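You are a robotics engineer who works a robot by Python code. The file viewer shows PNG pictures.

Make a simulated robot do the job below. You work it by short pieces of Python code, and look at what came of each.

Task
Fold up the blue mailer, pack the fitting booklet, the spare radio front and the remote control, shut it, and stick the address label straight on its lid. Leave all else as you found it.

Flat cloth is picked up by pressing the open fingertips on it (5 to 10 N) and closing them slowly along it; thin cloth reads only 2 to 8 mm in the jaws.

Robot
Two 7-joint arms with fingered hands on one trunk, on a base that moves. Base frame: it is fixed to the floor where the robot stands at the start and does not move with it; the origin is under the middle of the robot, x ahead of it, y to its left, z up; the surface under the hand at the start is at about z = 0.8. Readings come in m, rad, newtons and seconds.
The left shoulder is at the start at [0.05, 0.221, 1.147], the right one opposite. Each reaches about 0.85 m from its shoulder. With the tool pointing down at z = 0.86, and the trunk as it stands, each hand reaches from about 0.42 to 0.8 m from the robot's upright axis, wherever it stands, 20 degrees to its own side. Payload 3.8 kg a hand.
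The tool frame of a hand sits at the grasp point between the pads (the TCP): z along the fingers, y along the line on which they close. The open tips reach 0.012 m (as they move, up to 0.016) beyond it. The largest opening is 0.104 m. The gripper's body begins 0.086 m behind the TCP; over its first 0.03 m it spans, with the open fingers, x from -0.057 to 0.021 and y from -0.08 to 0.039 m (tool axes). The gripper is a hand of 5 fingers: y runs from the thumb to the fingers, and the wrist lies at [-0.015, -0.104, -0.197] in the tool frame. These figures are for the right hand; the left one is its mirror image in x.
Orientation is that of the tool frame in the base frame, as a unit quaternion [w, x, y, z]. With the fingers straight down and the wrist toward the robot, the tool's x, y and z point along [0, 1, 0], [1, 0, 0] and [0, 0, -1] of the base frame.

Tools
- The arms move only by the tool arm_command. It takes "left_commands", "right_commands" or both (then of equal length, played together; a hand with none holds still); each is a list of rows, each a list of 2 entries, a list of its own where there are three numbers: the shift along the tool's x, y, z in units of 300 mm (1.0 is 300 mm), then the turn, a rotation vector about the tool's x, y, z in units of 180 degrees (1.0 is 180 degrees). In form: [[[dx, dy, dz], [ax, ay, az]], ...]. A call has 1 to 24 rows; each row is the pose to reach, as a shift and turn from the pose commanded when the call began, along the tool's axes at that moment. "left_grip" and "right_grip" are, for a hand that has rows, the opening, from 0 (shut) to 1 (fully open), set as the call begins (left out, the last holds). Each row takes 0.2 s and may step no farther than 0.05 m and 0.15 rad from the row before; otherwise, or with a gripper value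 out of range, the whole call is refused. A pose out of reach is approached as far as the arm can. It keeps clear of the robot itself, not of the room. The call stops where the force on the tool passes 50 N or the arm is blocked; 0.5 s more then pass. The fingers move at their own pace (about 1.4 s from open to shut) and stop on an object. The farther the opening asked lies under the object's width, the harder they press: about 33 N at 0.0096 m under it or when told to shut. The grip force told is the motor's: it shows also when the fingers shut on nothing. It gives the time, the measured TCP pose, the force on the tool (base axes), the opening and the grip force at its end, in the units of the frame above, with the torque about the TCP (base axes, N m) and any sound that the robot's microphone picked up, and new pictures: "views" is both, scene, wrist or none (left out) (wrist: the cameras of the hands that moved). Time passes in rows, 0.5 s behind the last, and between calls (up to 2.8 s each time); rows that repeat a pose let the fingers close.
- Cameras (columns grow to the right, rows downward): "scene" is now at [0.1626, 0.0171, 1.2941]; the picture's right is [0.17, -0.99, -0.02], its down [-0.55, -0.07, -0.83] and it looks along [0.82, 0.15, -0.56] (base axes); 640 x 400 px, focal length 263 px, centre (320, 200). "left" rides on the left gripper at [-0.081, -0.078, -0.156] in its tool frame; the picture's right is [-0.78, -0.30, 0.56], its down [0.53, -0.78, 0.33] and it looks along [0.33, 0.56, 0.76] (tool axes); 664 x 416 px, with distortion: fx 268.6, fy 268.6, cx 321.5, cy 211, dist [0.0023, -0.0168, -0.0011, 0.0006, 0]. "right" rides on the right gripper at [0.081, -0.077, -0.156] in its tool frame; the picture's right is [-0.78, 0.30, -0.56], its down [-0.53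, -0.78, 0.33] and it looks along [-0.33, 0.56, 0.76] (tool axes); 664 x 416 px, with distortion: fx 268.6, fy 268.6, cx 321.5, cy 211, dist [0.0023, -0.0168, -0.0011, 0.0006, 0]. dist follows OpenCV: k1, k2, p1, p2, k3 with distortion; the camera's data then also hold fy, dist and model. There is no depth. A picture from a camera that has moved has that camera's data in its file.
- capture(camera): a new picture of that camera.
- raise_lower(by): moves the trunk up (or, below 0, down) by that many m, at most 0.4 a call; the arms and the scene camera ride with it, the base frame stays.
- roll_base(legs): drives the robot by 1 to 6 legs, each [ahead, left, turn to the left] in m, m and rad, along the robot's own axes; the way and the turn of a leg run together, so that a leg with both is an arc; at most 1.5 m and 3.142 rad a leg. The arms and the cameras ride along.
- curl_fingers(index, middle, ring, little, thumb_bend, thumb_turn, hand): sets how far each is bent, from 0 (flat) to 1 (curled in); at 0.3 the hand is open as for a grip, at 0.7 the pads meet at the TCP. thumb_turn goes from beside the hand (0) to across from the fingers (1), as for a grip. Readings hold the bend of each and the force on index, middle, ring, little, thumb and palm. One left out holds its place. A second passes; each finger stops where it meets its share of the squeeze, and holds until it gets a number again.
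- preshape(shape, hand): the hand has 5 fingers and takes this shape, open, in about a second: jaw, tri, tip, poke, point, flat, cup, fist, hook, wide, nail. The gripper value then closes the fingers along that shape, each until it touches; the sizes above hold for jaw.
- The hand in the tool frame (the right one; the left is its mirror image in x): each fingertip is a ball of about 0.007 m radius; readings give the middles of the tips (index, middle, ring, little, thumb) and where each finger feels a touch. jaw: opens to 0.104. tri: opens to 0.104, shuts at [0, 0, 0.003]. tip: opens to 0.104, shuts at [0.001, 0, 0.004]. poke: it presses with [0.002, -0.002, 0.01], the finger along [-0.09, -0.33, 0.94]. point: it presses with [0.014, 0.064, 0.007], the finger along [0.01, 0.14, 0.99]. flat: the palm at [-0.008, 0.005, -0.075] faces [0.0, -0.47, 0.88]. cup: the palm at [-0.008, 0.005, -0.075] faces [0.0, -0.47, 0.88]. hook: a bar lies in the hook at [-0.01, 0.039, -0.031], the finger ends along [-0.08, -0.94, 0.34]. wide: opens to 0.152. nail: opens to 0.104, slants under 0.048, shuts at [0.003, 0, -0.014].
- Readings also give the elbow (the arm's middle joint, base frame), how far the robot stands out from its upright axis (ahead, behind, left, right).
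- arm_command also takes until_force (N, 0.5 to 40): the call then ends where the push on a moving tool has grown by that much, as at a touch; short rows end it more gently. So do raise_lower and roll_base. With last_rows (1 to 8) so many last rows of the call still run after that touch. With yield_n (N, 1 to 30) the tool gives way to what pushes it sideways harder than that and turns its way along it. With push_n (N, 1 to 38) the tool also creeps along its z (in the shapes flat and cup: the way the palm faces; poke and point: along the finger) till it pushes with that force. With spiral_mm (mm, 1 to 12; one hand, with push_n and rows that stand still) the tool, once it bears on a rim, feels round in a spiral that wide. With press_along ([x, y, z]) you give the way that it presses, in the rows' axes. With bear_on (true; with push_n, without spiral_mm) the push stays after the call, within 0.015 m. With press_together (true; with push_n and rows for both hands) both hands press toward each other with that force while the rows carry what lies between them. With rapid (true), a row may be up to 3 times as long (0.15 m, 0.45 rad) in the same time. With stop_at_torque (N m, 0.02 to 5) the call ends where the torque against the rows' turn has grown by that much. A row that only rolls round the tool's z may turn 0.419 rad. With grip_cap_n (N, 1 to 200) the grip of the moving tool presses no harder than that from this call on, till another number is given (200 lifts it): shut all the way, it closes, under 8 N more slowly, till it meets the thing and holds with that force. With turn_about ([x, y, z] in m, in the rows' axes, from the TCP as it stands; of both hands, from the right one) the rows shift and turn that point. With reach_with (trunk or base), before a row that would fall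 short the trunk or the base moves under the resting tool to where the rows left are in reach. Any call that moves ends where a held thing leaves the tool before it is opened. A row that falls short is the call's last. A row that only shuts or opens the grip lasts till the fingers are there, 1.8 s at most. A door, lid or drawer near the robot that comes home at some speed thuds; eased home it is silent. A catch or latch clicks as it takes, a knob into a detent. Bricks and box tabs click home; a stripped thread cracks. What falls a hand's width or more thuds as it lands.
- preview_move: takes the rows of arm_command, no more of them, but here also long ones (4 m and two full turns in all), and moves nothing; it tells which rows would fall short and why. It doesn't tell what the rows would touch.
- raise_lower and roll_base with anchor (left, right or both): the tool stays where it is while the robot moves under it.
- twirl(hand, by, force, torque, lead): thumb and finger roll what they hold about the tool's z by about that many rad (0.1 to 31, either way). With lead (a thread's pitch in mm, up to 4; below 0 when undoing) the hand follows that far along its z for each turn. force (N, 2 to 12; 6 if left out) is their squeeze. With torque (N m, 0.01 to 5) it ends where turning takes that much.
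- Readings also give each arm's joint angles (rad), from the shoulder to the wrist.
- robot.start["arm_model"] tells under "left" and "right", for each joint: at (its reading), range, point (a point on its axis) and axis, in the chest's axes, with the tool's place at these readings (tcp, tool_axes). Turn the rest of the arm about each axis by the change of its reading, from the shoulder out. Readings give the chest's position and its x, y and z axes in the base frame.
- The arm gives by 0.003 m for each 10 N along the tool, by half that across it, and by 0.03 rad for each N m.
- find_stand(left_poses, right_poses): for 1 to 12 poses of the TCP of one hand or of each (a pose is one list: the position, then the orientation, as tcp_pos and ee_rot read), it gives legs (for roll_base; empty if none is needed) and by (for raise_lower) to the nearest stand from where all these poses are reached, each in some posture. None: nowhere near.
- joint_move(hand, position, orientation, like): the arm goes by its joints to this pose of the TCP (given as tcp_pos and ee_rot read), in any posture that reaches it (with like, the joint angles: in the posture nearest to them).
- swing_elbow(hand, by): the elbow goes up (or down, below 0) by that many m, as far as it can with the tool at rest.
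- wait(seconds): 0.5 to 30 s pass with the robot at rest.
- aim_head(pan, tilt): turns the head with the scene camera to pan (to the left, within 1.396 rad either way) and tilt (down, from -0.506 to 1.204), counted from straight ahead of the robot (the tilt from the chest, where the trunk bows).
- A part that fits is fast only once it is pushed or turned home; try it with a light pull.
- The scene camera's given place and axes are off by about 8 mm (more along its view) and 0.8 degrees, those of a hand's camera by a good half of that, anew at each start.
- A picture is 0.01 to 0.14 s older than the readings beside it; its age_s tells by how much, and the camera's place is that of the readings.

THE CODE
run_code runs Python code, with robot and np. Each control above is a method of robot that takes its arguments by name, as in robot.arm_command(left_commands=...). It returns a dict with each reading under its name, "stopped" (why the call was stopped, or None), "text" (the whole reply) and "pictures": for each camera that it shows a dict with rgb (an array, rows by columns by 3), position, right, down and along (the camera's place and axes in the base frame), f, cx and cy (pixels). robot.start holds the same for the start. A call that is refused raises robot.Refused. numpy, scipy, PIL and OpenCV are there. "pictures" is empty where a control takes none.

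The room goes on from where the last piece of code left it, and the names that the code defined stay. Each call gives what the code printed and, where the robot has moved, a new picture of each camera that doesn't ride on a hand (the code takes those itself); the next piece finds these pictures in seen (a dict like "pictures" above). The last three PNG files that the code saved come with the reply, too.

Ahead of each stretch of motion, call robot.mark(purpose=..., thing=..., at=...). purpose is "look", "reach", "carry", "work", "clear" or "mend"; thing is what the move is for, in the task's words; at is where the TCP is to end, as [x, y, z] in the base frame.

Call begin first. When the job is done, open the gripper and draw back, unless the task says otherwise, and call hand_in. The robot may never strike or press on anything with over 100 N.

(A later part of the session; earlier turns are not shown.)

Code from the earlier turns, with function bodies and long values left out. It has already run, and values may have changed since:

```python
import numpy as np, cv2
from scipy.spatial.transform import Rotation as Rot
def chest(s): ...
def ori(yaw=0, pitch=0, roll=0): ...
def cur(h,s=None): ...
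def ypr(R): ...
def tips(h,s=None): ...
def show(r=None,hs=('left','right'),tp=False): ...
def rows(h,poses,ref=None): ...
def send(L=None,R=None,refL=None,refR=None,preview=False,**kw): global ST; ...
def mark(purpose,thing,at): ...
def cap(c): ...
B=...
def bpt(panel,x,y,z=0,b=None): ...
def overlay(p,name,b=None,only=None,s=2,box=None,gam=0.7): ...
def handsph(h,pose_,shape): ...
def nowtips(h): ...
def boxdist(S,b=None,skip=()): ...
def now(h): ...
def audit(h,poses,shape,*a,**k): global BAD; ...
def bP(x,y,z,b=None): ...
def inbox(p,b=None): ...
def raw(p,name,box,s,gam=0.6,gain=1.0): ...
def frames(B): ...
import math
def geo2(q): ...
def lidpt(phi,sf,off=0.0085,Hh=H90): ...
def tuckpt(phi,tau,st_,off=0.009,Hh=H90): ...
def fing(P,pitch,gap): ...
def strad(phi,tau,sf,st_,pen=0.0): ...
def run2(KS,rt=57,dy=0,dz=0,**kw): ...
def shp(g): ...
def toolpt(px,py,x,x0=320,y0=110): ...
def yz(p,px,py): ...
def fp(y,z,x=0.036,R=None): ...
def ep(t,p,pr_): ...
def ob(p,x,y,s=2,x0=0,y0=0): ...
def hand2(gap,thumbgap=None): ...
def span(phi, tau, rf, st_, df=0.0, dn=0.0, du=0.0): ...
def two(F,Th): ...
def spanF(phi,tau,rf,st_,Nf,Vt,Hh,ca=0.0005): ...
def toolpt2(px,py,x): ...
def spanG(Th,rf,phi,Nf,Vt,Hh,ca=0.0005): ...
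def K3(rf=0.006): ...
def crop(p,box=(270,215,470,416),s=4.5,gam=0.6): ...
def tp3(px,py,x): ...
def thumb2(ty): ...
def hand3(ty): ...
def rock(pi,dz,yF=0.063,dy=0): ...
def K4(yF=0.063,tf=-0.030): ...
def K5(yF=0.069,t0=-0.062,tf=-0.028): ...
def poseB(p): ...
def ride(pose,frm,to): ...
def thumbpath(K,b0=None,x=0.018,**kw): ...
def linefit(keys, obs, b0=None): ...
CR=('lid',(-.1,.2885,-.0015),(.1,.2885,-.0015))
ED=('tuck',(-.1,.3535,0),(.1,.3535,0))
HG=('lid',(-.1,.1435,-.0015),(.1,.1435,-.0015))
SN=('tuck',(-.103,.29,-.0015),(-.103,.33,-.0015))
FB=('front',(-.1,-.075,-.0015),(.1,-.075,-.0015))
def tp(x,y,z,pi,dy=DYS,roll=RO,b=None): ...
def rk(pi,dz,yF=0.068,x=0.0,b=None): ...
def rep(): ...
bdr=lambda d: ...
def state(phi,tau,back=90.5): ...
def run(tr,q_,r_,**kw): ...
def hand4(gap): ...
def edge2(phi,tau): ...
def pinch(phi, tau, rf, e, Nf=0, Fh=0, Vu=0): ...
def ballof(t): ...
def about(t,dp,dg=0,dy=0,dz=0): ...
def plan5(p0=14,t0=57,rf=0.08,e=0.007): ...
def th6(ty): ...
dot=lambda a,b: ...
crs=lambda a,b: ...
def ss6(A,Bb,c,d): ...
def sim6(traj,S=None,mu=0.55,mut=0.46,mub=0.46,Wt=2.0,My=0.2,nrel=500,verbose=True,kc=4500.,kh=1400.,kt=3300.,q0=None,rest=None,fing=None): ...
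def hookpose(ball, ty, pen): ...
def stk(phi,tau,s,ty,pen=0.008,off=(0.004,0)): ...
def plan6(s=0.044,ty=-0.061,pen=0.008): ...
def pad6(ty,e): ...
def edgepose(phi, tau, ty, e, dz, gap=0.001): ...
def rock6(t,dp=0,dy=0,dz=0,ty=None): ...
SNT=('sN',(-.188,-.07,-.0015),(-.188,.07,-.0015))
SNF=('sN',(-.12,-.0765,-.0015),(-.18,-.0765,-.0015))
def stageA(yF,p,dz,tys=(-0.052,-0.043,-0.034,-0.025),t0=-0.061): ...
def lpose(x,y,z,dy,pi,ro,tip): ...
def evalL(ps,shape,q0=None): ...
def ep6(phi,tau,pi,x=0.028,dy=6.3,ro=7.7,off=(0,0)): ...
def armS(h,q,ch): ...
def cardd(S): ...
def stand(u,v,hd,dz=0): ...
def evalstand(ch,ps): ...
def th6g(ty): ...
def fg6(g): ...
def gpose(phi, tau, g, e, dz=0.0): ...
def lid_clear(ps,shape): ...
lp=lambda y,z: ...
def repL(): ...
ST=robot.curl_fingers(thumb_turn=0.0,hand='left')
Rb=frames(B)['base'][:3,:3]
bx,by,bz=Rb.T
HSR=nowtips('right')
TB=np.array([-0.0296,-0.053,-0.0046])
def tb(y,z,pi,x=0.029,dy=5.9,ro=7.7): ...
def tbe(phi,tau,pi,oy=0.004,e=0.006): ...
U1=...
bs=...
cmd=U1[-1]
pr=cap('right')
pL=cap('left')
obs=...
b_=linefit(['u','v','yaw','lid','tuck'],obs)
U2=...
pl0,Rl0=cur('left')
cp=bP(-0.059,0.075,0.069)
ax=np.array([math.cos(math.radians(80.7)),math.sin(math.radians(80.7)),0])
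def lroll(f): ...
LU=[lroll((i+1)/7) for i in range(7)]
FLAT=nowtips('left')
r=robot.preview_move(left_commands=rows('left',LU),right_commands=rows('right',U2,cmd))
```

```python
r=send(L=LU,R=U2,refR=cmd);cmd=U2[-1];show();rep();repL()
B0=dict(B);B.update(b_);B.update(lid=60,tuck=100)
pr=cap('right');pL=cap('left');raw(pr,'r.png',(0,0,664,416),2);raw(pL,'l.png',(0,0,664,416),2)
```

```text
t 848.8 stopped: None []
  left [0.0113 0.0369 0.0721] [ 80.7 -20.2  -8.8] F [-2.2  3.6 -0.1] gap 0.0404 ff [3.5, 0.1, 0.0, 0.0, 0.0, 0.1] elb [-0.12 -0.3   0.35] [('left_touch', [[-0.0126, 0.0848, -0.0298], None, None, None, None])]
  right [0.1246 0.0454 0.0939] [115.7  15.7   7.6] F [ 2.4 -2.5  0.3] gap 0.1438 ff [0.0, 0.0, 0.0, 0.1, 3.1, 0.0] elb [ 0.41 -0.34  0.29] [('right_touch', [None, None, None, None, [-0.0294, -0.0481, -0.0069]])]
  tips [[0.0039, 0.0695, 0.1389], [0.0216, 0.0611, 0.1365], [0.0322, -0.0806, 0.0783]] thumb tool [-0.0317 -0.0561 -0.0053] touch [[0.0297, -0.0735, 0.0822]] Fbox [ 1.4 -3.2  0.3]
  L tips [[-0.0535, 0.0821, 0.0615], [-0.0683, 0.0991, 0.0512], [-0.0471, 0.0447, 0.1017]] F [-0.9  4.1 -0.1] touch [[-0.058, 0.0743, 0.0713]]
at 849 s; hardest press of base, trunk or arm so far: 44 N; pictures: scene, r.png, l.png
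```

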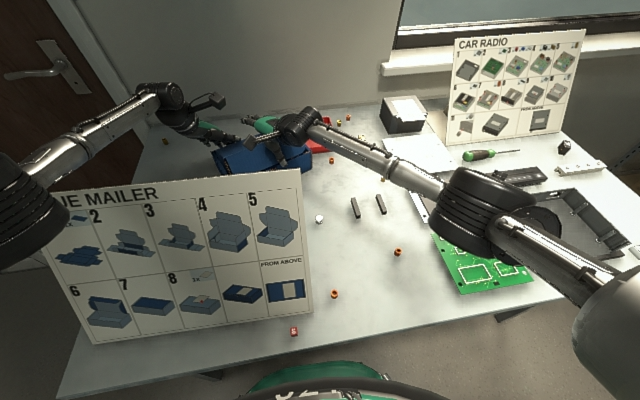

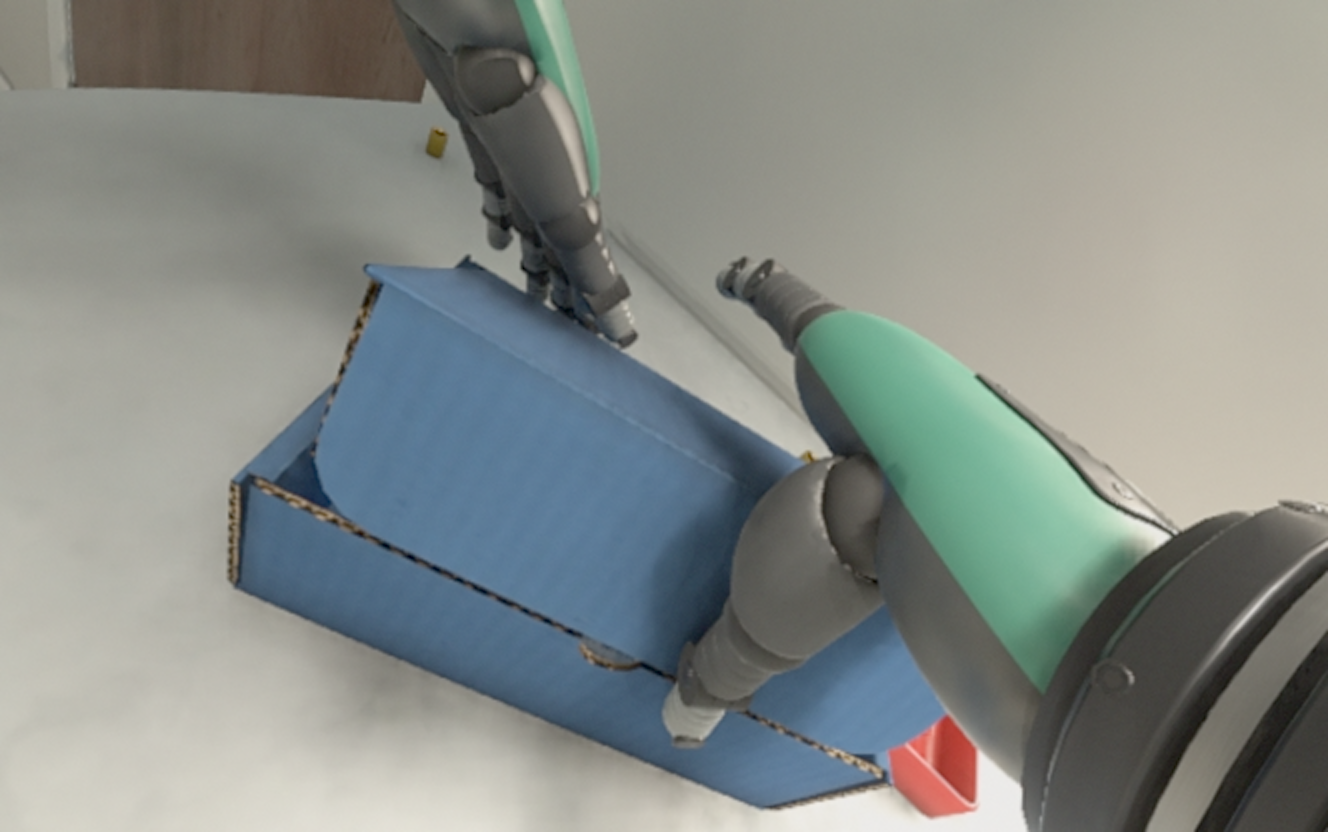

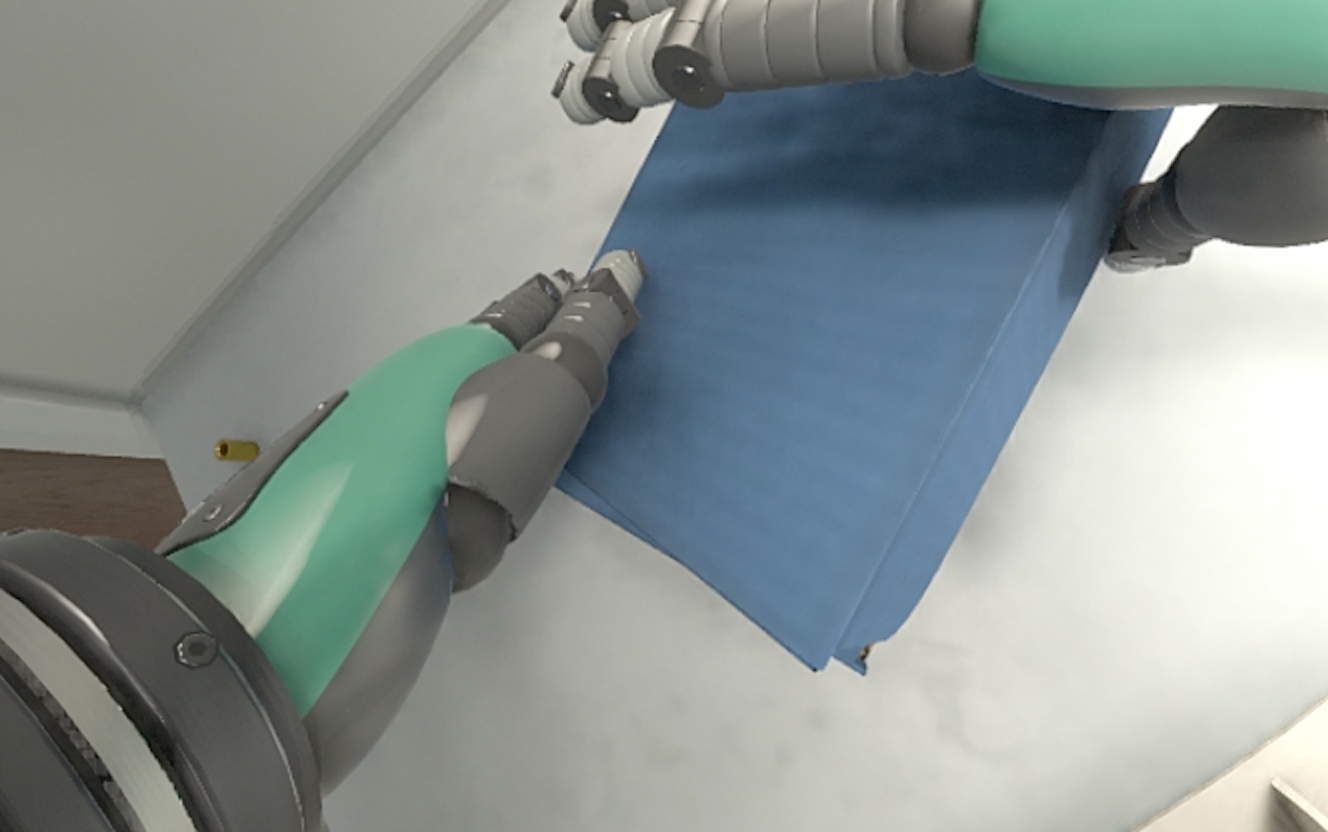

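```python
U3=[(cmd[0]+d*by+z*bz,cmd[1]) for d,z in ((0.003,0.0005),(0.0065,0.0005),(0.0095,0.0))]
r=send(R=U3,refR=cmd);cmd=U3[-1];show();rep();repL()
pr=cap('right');pL=cap('left');raw(pr,'r.png',(80,100,500,416),3);raw(pL,'l.png',(300,0,664,416),2)
```

```text
t 849.9 stopped: None []
  left [0.0113 0.0367 0.072 ] [ 80.7 -20.2  -8.8] F [-2.7  2.5  0.3] gap 0.0404 ff [3.3, 0.0, 0.1, 0.0, 0.0, 0.0] elb [-0.12 -0.3   0.35] [('left_touch', [[-0.0123, 0.0853, -0.0302], None, None, None, None])]
  right [0.1205 0.0549 0.0948] [115.7  15.7   7.6] F [ 2.5 -3.9  0.4] gap 0.1437 ff [0.0, 0.0, 0.1, 0.0, 3.9, 0.1] elb [ 0.4  -0.34  0.3 ] [('right_touch', [None, None, None, None, [-0.0235, -0.0401, -0.0203]])]
  tips [[0.0064, 0.077, 0.1398], [0.0239, 0.0681, 0.1374], [0.0306, -0.0738, 0.0792]] thumb tool [-0.0317 -0.0561 -0.0053] touch [[0.0241, -0.0629, 0.0988]] Fbox [ 1.  -4.5  0.4]
  L tips [[-0.0504, 0.0808, 0.0614], [-0.0647, 0.0982, 0.0511], [-0.045, 0.0432, 0.1016]] F [-1.7  3.2  0.3] touch [[-0.0551, 0.0738, 0.0713]]
at 850 s; hardest press of base, trunk or arm so far: 44 N; pictures: scene, r.png, l.png
```

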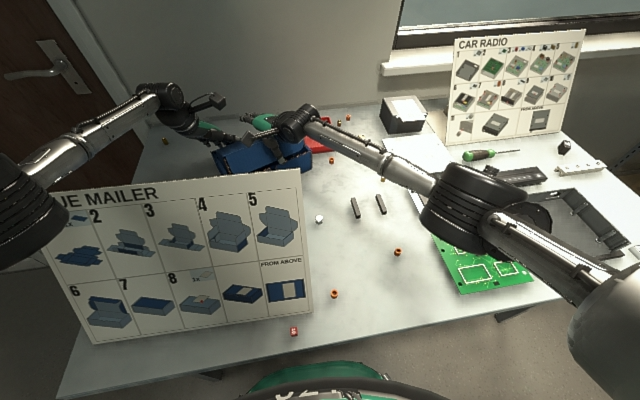

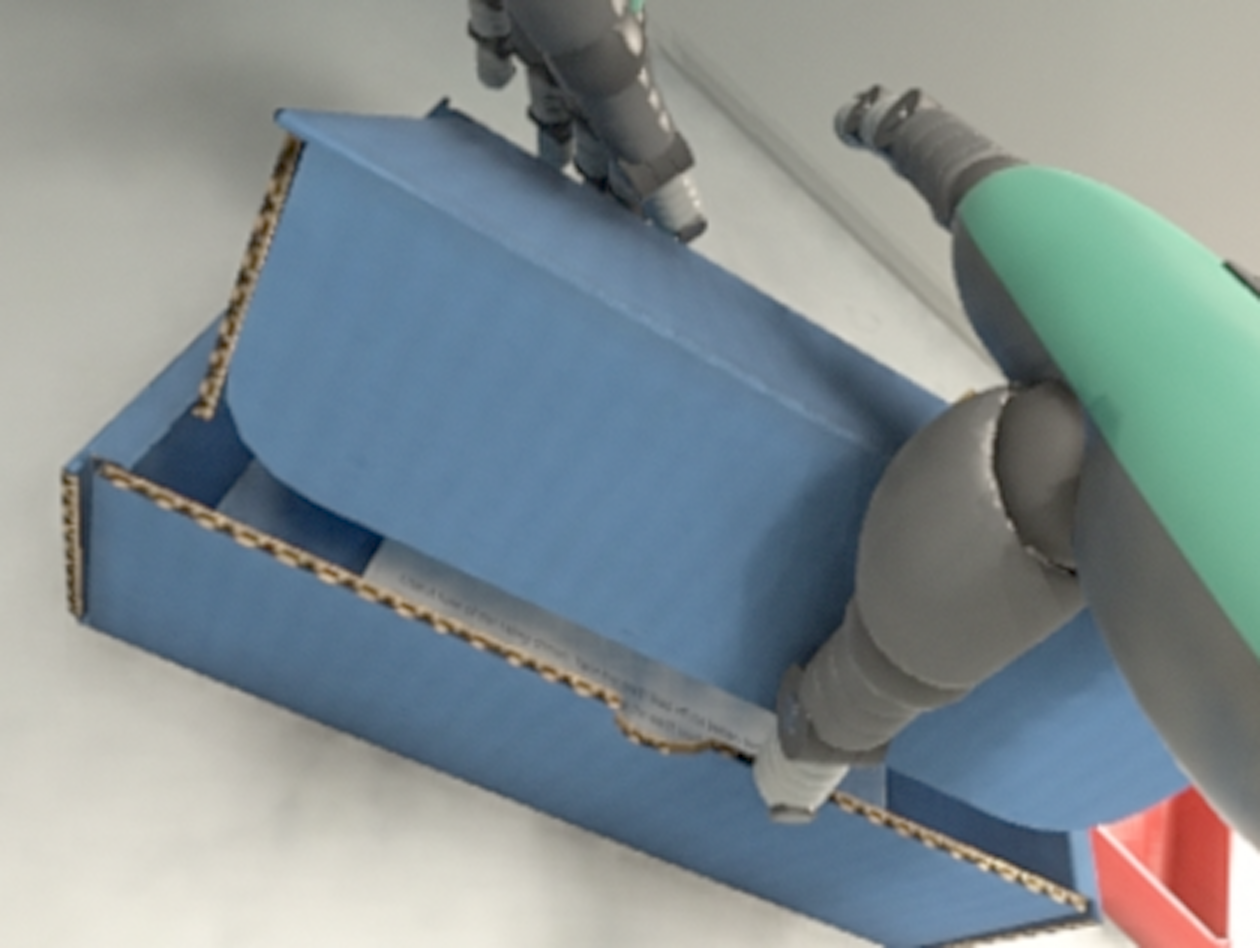

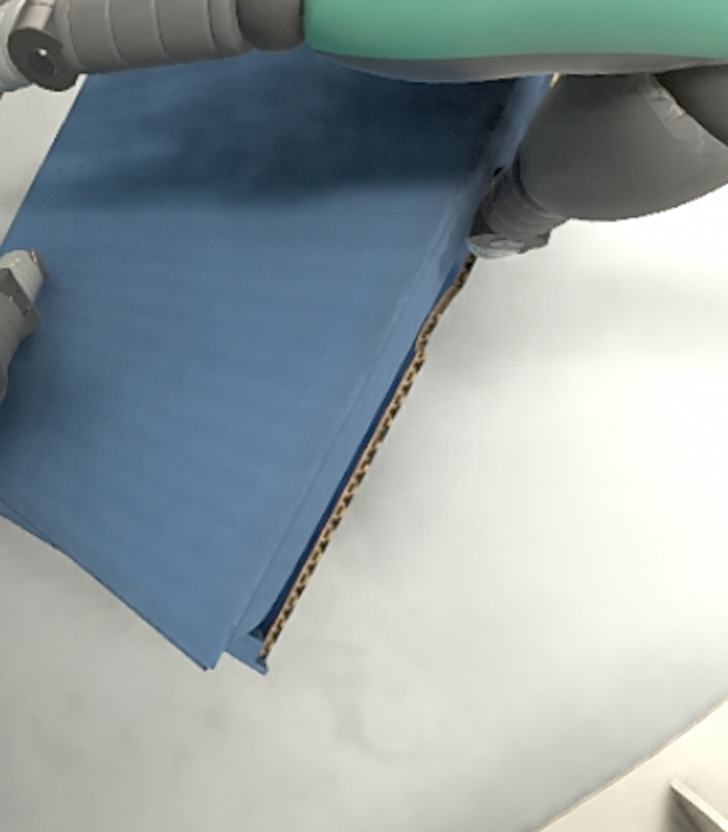

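```python
mark('work','blue mailer lid',cmd[0])
ST=robot.curl_fingers(index=0.42,middle=0.42,ring=0.42,hand='right');show();rep();repL();print(ST['right_bend'])
pr=cap('right');pL=cap('left');raw(pr,'r.png',(80,100,500,416),3);raw(pL,'l.png',(200,0,664,416),2)
```

```text
t 851.2 stopped: None []
  left [0.0114 0.0367 0.072 ] [ 80.6 -20.   -9. ] F [-1.2  1.6 -0.2] gap 0.0396 ff [2.2, 0.0, 0.0, 0.1, 0.1, 0.2] elb [-0.12 -0.3   0.35] [('left_mean force', [-1.03, 3.36, 0.18]), ('left_touch', [[-0.013, 0.0848, -0.0294], None, None, None, None])]
  right [0.1204 0.0551 0.0953] [115.7  15.7   7.6] F [ 1.3 -0.2  1.3] gap 0.0988 ff [2.4, 0.3, 0.0, 0.1, 3.1, 0.0] elb [ 0.4  -0.34  0.3 ] [('right_mean force', [0.59, -2.66, 0.45]), ('right_touch', [[0.0054, 0.0477, 0.008], None, None, None, [-0.0288, -0.049, -0.0063]])]
  tips [[0.0048, 0.0392, 0.1018], [0.0216, 0.0401, 0.1055], [0.0305, -0.0735, 0.0797]] thumb tool [-0.0317 -0.0561 -0.0053] touch [[-0.0119, 0.0271, 0.0997], [0.0275, -0.0671, 0.0829]] Fbox [ 1.1 -0.6  1.3]
  L tips [[-0.0502, 0.0806, 0.0617], [-0.0644, 0.0981, 0.0515], [-0.045, 0.043, 0.102]] F [-0.6  1.9 -0.2] touch [[-0.0546, 0.0726, 0.0712]]
[0.36, 0.29, 0.29, 0.0, 0.15, 1.0]
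at 852 s; hardest press of base, trunk or arm so far: 44 N; pictures: scene, r.png, l.png
```

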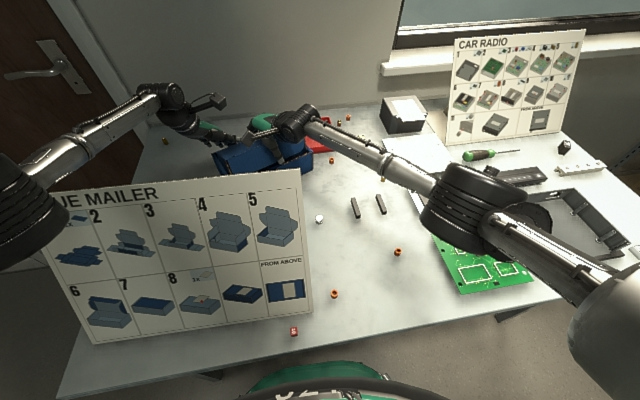

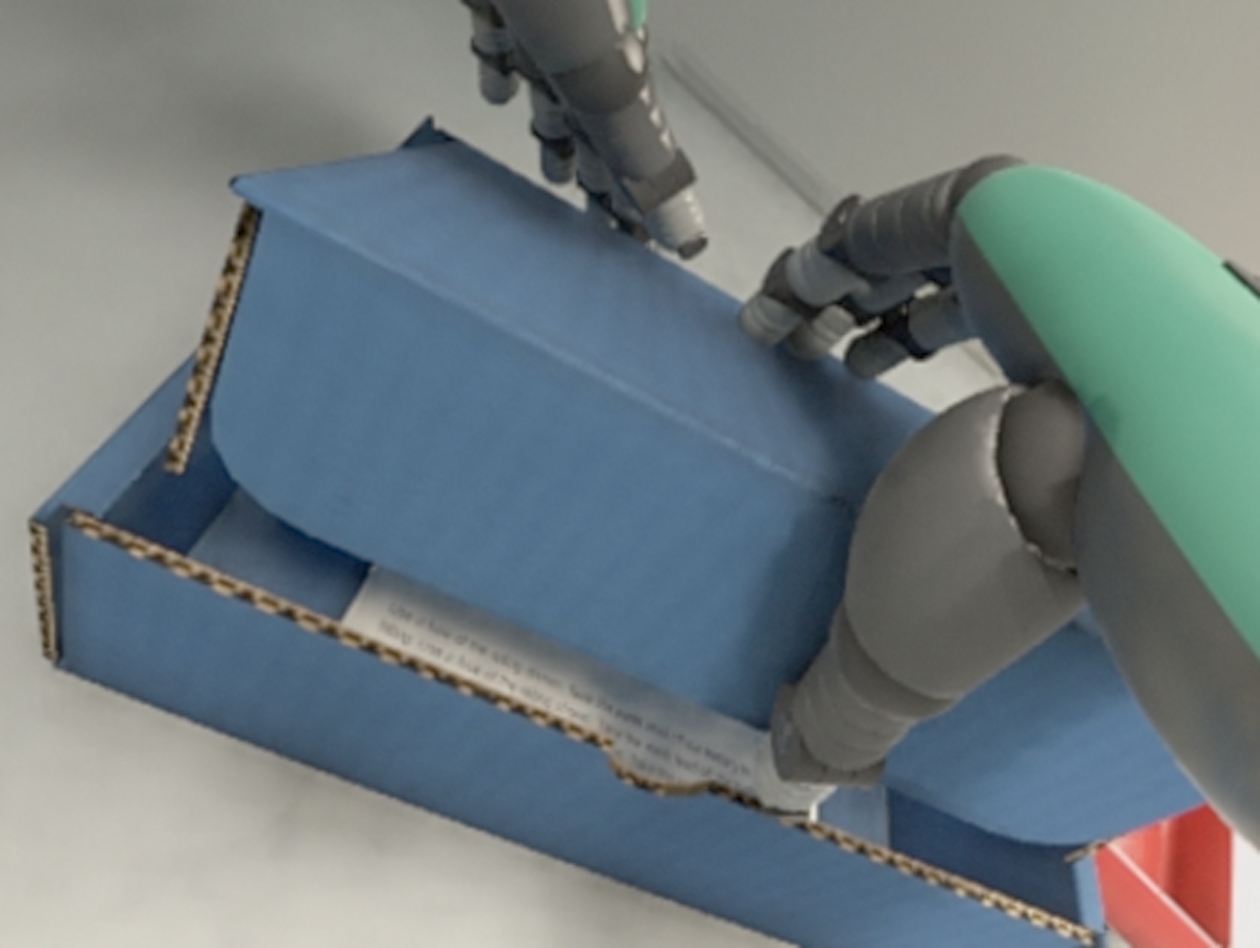

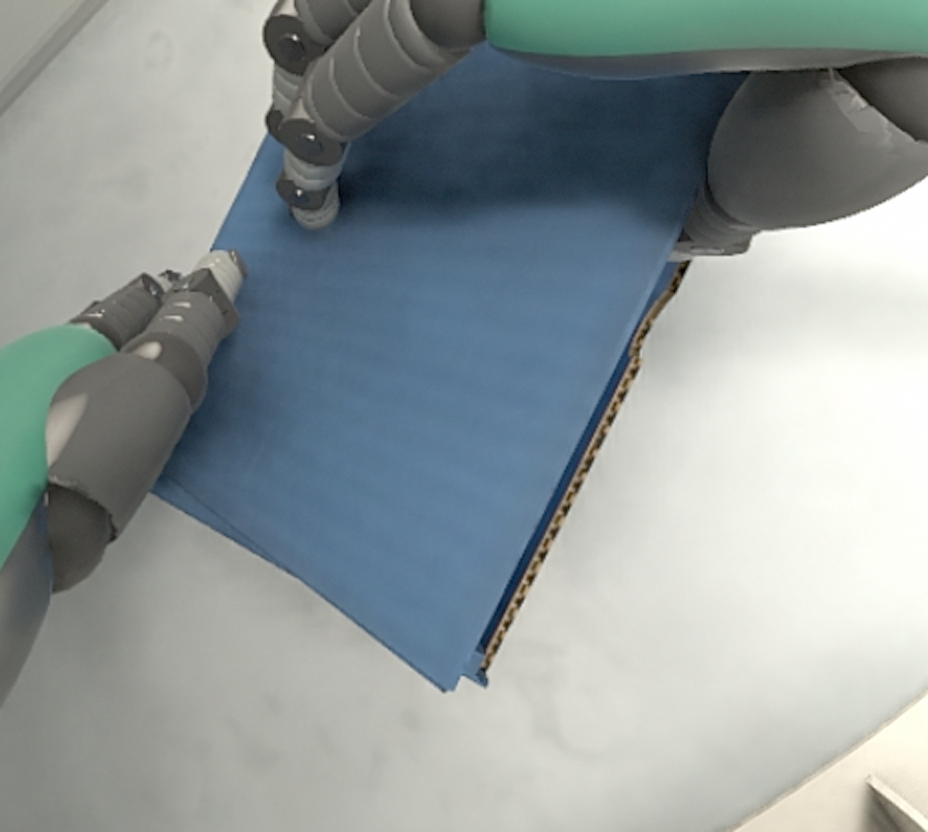

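```python
o3=lambda x,y:ob(pr,x,y,3,80,100);oL=lambda x,y:ob(pL,x,y,2,200,0)
FTOP=('front',(-0.1,-0.1445,0),(0.1,-0.1445,0))
obs=[o3(400,575)+ED,o3(740,718)+ED,o3(900,788)+ED,o3(232,320)+SN,o3(500,172)+HG,o3(720,297)+HG,o3(80,470)+SNT,o3(170,378)+SNT,o3(36,590)+SNF,o3(400,291)+CR,o3(700,434)+CR,o3(200,727)+FB,o3(700,918)+FB,o3(200,570)+FTOP,o3(560,722)+FTOP,o3(1000,898)+FTOP,
 oL(520,580)+FTOP,oL(620,395)+FTOP,oL(260,150)+HG,oL(220,233)+HG,oL(500,583)+CR,oL(640,316)+CR]
b_=linefit(['u','v','yaw','back','lid','tuck'],obs);print(inbox(np.array([b_['u'],b_['v'],0])))
print(inbox(bpt('tuck',0.028,0.3535,0,b=b_)),inbox(bpt('front',0.028,-0.1445,0,b=b_)),inbox(bpt('lid',-0.055,0.1435,0,b=b_)))
overlay(pr,'ro.png',b=b_,only=['lid','tuck','front','sN','sF','wN'])
```

```text
{'u': np.float64(0.1184), 'v': np.float64(0.0718), 'yaw': np.float64(23.3053), 'back': np.float64(95.5244), 'lid': np.float64(55.4506), 'tuck': np.float64(115.3154)} [ 1.2 -0.5 -0.5 -1.9  0.9  0.4 -0.2 -0.3 -2.8  2.2 -1.9  2.9  3.4 -1.3 -1.1 -1.8 -2.4  0.2  0.6  0.6 -1.7  0.9]
[ 0.00063376 -0.00423062 -0.0015    ]
[ 0.0306505  -0.06587804  0.07367072] [ 0.03109269 -0.07949459  0.06948941] [-0.05655754  0.06235365  0.06818183]
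at 852 s; hardest press of base, trunk or arm so far: 44 N; pictures: ro.png
```

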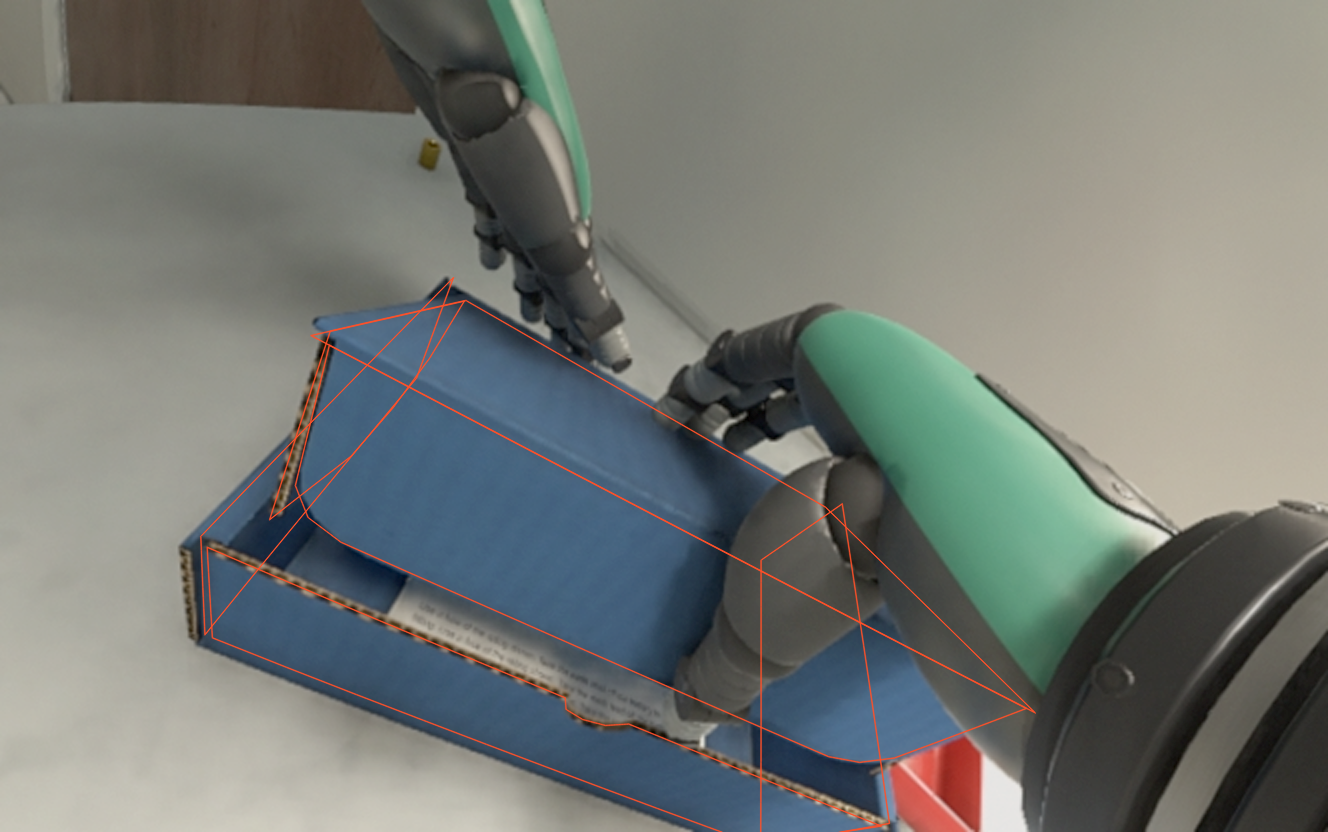

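```python
b_=linefit(['u','v','yaw','rho','lid','tuck'],obs,dict(B,back=90.5));print(inbox(np.array([b_['u'],b_['v'],0])))
print(inbox(bpt('tuck',0.028,0.3535,0,b=b_)),inbox(bpt('front',0.028,-0.1445,0,b=b_)),inbox(bpt('lid',-0.055,0.1435,0,b=b_)))
overlay(pr,'ro.png',b=b_,only=['lid','tuck','front','sN','sF','wN'])
```

```text
{'u': np.float64(0.121), 'v': np.float64(0.0677), 'yaw': np.float64(23.2951), 'rho': np.float64(1.7583), 'lid': np.float64(63.7038), 'tuck': np.float64(113.5662)} [ 1.  -0.7 -0.6  0.6  3.2  2.7  0.9  0.4 -0.7  0.6 -3.5 -0.7  0.1 -2.2 -2.  -2.5 -7.3 -4.6  4.1  4.3  3.1  5.3]
[ 0.00152931 -0.00895212 -0.0015    ]
[ 0.03133928 -0.0645416   0.07076211] [ 0.03190224 -0.08197255  0.07414178] [-0.0559131   0.06578358  0.0685288 ]
at 852 s; hardest press of base, trunk or arm so far: 44 N; pictures: ro.png
```

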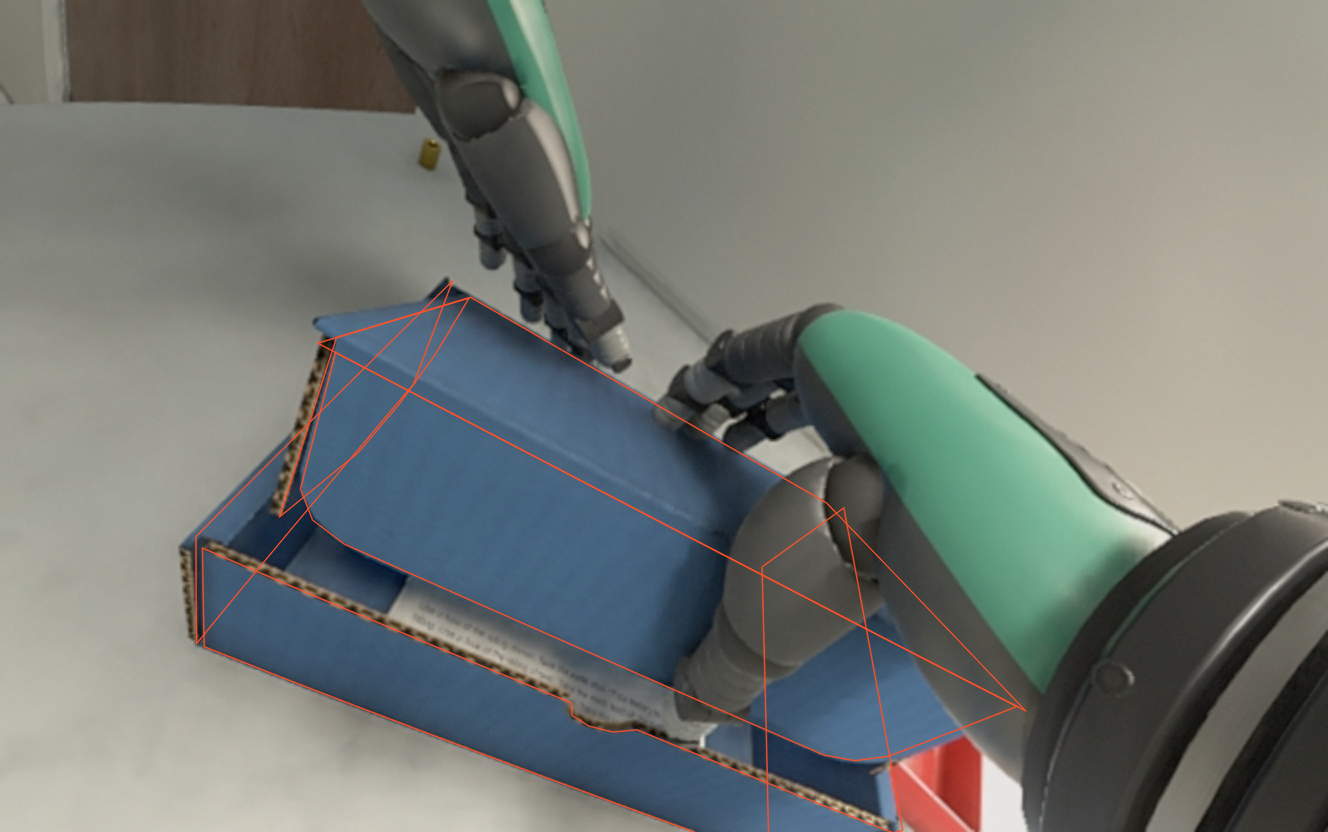

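```python
def pitchabout(ps,P,deg,d=np.zeros(3)):
    Q=Rot.from_rotvec(bx*math.radians(deg)).as_matrix();return (P+Q@(ps[0]-P)+d,Q@ps[1])
ball=cmd[0]+cmd[1]@TB
U4=[pitchabout(cmd,ball,-9*f,f*(-0.005*by+0.001*bz)) for f in (0.2,0.45,0.7,0.9,1.0)];print(ypr(U4[-1][1]))
r=send(R=U4,refR=cmd);cmd=U4[-1];show();rep();repL();print(ST['right_bend'])
pr=cap('right');pL=cap('left');raw(pr,'r.png',(80,100,500,416),3);raw(pL,'l.png',(200,0,664,416),2)
```

```text
[114.5   6.4   8.5]
t 853.0 stopped: None []
  left [0.0136 0.0347 0.0734] [ 80.1 -19.9  -8.8] F [-0.7  0.8 -1. ] gap 0.0387 ff [1.1, 0.0, 0.1, 0.0, 0.0, 0.0] elb [-0.11 -0.3   0.35] [('left_touch', [[-0.0159, 0.0837, -0.0265], None, None, None, None])]
  right [0.119  0.0543 0.0997] [115.1   9.9   8.2] F [ 2.8 -2.  18.4] gap 0.0947 ff [0.1, 17.1, 3.5, 0.0, 8.3, 0.0] elb [ 0.38 -0.33  0.32] [('right_touch', [None, [-0.016, 0.0472, 0.012], [-0.0305, 0.0442, 0.0056], None, [-0.0084, -0.0339, -0.0502]])]
  tips [[0.0028, 0.0277, 0.1013], [0.0208, 0.0238, 0.1021], [0.0276, -0.0765, 0.0891]] thumb tool [-0.0302 -0.0577 -0.0052] touch [[0.007, 0.0287, 0.0923], [0.0224, 0.0256, 0.0959], [0.012, -0.0618, 0.1401]] Fbox [ 2.  -2.9 18.4]
  L tips [[-0.0474, 0.0748, 0.0629], [-0.0623, 0.0951, 0.053], [-0.0434, 0.0397, 0.1033]] F [-0.4  1.  -1. ] touch [[-0.051, 0.0661, 0.0708]]
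[0.41, 0.39, 0.42, 0.0, 0.3, 1.0]
at 853 s; hardest press of base, trunk or arm so far: 44 N; pictures: scene, r.png, l.png
```

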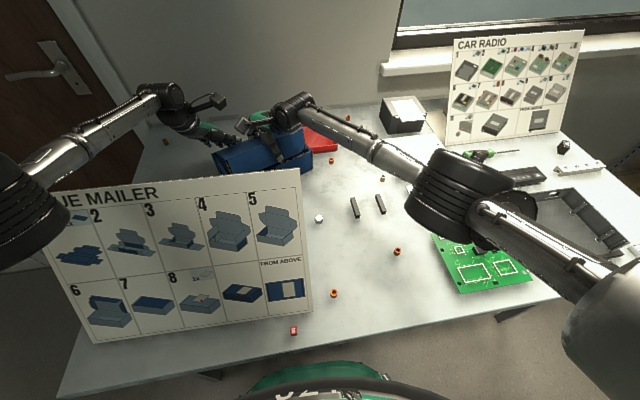

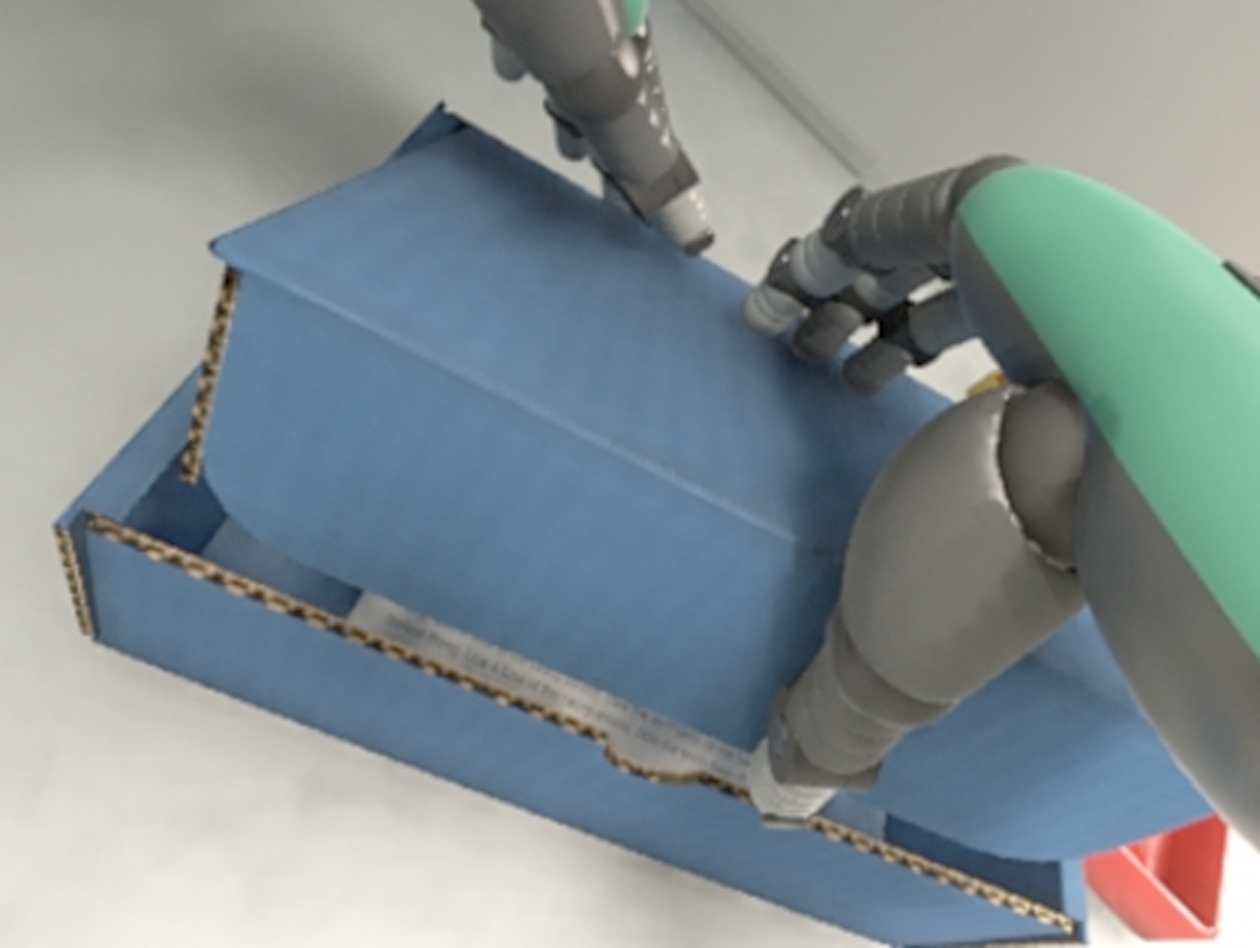

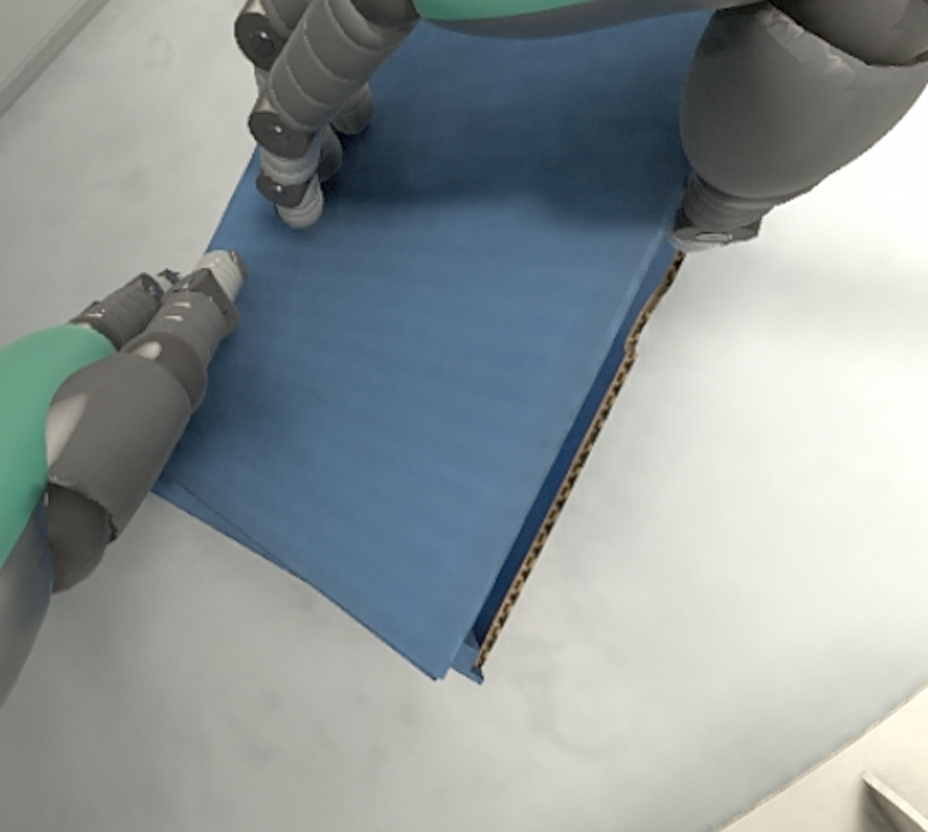

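```python
def tb2(y,z,pi,x=0.029):
    R=Rot.from_rotvec(bx*math.radians(pi-15.6)).as_matrix()@U3[-1][1];return (bP(x,y,z)-R@np.array([-0.0305,-0.0565,-0.005]),R)
print(inbox(cmd[0]+cmd[1]@np.array([-0.0305,-0.0565,-0.005])))
U5=[tb2(-0.075,0.083,10),tb2(-0.0735,0.084,14.5),tb2(-0.0735,0.084,19.5),tb2(-0.075,0.0835,23.5),tb2(-0.0785,0.0825,24)]
S,q2=audit('right',U5,nowtips('right'),bs=dict(B,lid=58,tuck=108),other=now('left'));assert not BAD
mark('mend','blue mailer lid',U5[-1][0])
r=send(R=U5,refR=cmd);cmd=U5[-1];show();rep();repL();print(ST['right_bend'])
pr=cap('right');pL=cap('left');raw(pr,'r.png',(80,100,500,416),3);raw(pL,'l.png',(200,0,664,416),2)
```

```text
[ 0.02894465 -0.07990177  0.08087097]
right err 0.000 {'front': (0.003, 'thumbtip', 4), 'lid': (-0.006, 'f1tip', 0), 'tuck': (0.001, 'thumbtip', 1), 'other': (0.019, 'f0tip', 'thumbtip', 0)} min|j6| 0.47 limit j2 0.40 q [ 0.99  0.16 -1.12  1.05  0.54 -0.48  0.52]
t 854.3 stopped: stopped in row 5 (right hand): the held thing left the tool; the commanded pose is now the measured one []
  left [0.0129 0.0364 0.072 ] [ 80.4 -20.1  -8.9] F [-0.9  0.3  0.5] gap 0.0389 ff [1.3, 0.0, 0.0, 0.0, 0.1, 0.0] elb [-0.11 -0.3   0.35] [('left_touch', [[-0.015, 0.0846, -0.0275], None, None, None, None])]
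  right [0.1193 0.0544 0.1018] [116.4  20.7   7. ] F [ 2.3 -1.2 -0.2] gap 0.0909 ff [0.1, 0.0, 0.0, 0.0, 2.1, 0.0] elb [ 0.41 -0.34  0.29] [('right_touch', [None, None, None, None, [-0.0307, -0.0488, -0.001]])]
  tips [[0.0038, 0.0225, 0.111], [0.0217, 0.023, 0.1122], [0.0288, -0.0716, 0.0803]] thumb tool [-0.0314 -0.0559 -0.0037] touch [[0.0274, -0.0641, 0.0803]] Fbox [ 1.8 -1.9 -0.2]
  L tips [[-0.0491, 0.0774, 0.0615], [-0.0627, 0.097, 0.0512], [-0.0435, 0.0419, 0.1017]] F [-0.7  0.6  0.5] touch [[-0.0515, 0.0696, 0.0695]]
[0.42, 0.42, 0.42, 0.0, 0.33, 1.0]
at 854 s; hardest press of base, trunk or arm so far: 44 N; pictures: scene, r.png, l.png
```

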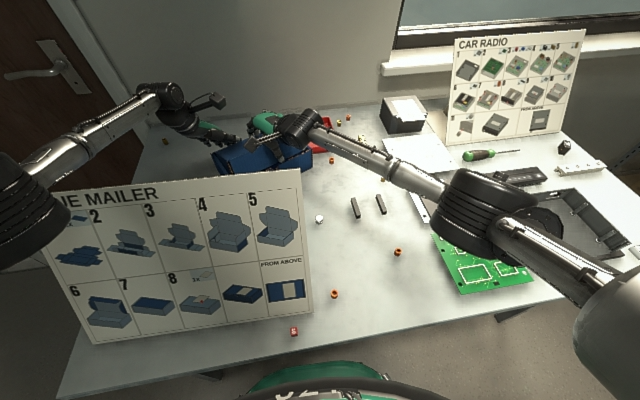

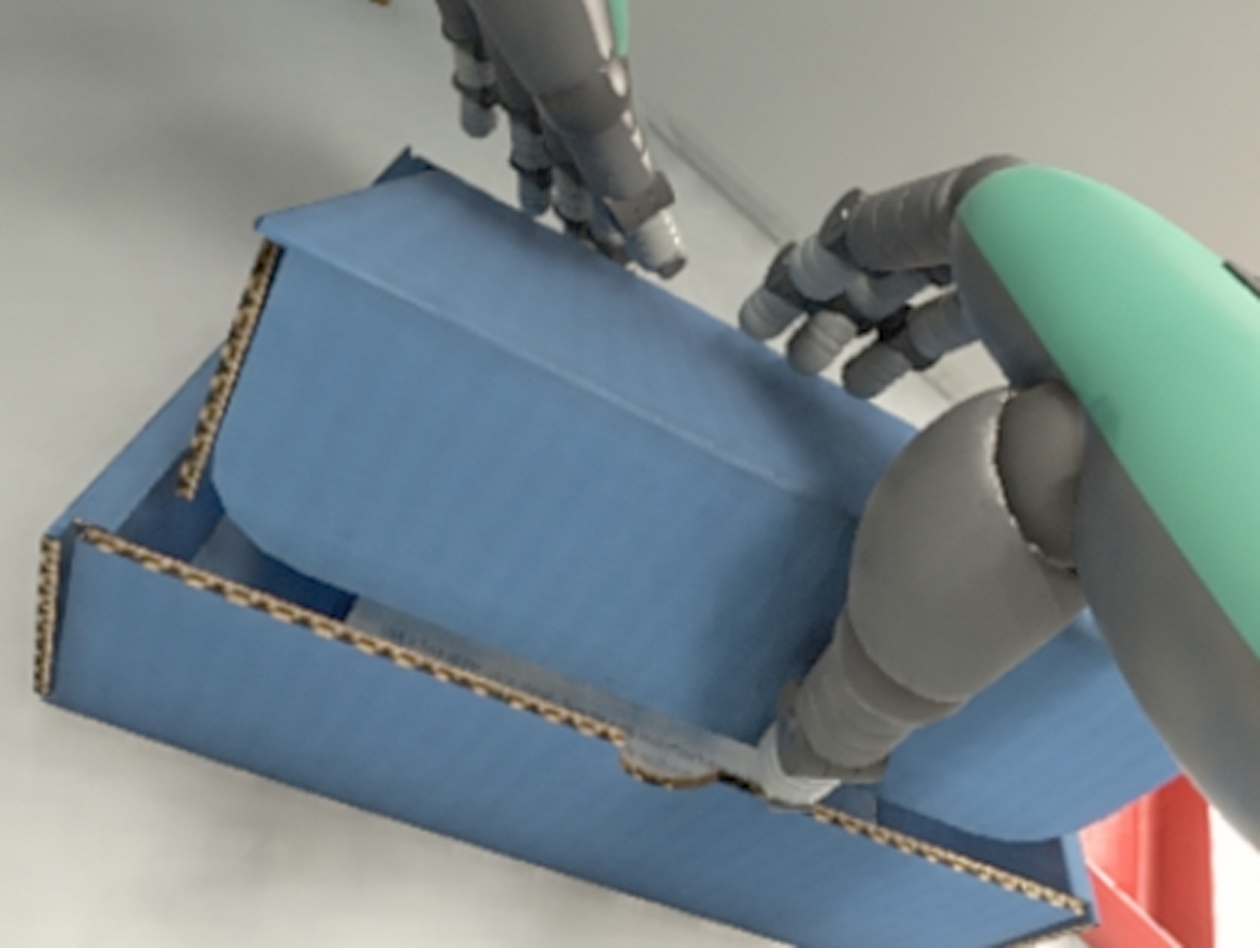

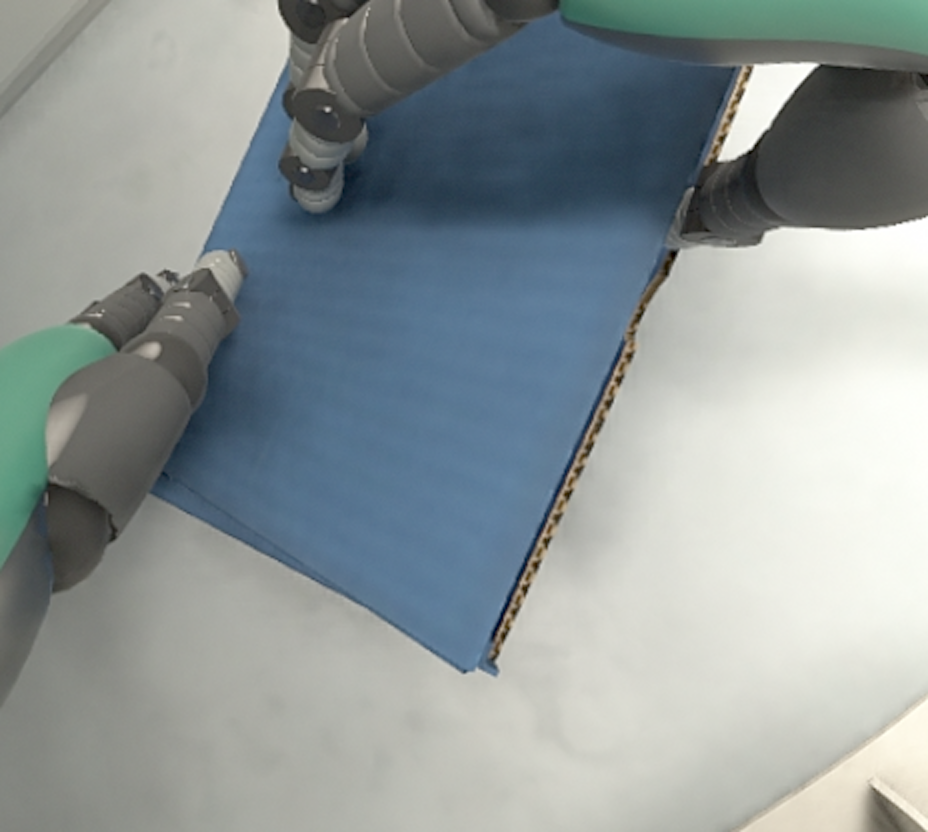

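```python
obs=[o3(200,577)+FTOP,o3(560,716)+FTOP,o3(1000,878)+FTOP,oL(520,600)+FTOP,oL(610,405)+FTOP,oL(730,110)+FTOP,o3(45,610)+SNF]
b_=linefit(['u','v','yaw','w'],obs,dict(B,rho=0));rim=inbox(bpt('front',0.028,-0.1445,0,b=b_));print('rim',rim,inbox(bpt('front',-0.1,-0.1445,0,b=b_)))
yb=float(np.clip(rim[1]+0.001,-0.081,-0.075));zb=max(0.0815,rim[2]+0.0105);print(yb,zb)
if abs(rim[2]-0.0695)<0.004:
    U6=[tb2(-0.073,zb,23.5),tb2((yb-0.073)/2,zb,25),tb2(yb,zb,24.5),tb2(yb,zb,21),tb2(yb,zb,17.5),tb2(yb,zb,15)]
    mark('work','blue mailer lid',U6[-1][0])
    r=send(R=U6);cmd=U6[-1];show();rep();repL();print(ST['right_bend'])
    pr=cap('right');pL=cap('left');raw(pr,'r.png',(80,100,500,416),3);raw(pL,'l.png',(200,0,664,416),2)
```

```text
{'u': np.float64(0.1173), 'v': np.float64(0.0771), 'yaw': np.float64(25.728), 'w': np.float64(0.0039)} [-0.2  0.3 -0.1 -0.5  0.8 -0.4 -0. ]
rim [ 0.03519447 -0.07282327  0.07342475] [-0.09244812 -0.08238204  0.07342475]
-0.075 0.08392475036473819
t 855.7 stopped: None []
  left [0.0126 0.0362 0.0721] [ 80.4 -20.1  -8.9] F [-0.9  1.5  0.7] gap 0.0391 ff [1.4, 0.0, 0.1, 0.0, 0.0, 0.0] elb [-0.11 -0.3   0.35] [('left_touch', [[-0.0155, 0.0846, -0.0276], None, None, None, None])]
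  right [0.1201 0.0545 0.1021] [115.7  15.    7.9] F [ 1.2 -2.   1.5] gap 0.09 ff [0.0, 0.9, 0.1, 0.0, 2.1, 0.1] elb [ 0.4  -0.33  0.3 ] [('right_touch', [None, [-0.013, 0.0411, 0.01], None, None, [-0.0305, -0.049, -0.0006]])]
  tips [[0.0046, 0.0232, 0.1068], [0.0226, 0.0238, 0.1079], [0.0282, -0.0714, 0.0868]] thumb tool [-0.03   -0.0535 -0.0042] touch [[0.0058, 0.0222, 0.0998], [0.028, -0.0662, 0.0845]] Fbox [ 0.4 -2.3  1.5]
  L tips [[-0.0494, 0.0773, 0.0616], [-0.063, 0.097, 0.0513], [-0.0437, 0.0419, 0.1018]] F [-0.3  1.7  0.7] touch [[-0.0514, 0.0694, 0.0698]]
[0.42, 0.42, 0.42, 0.0, 0.34, 1.0]
at 856 s; hardest press of base, trunk or arm so far: 44 N; pictures: scene, r.png, l.png
```

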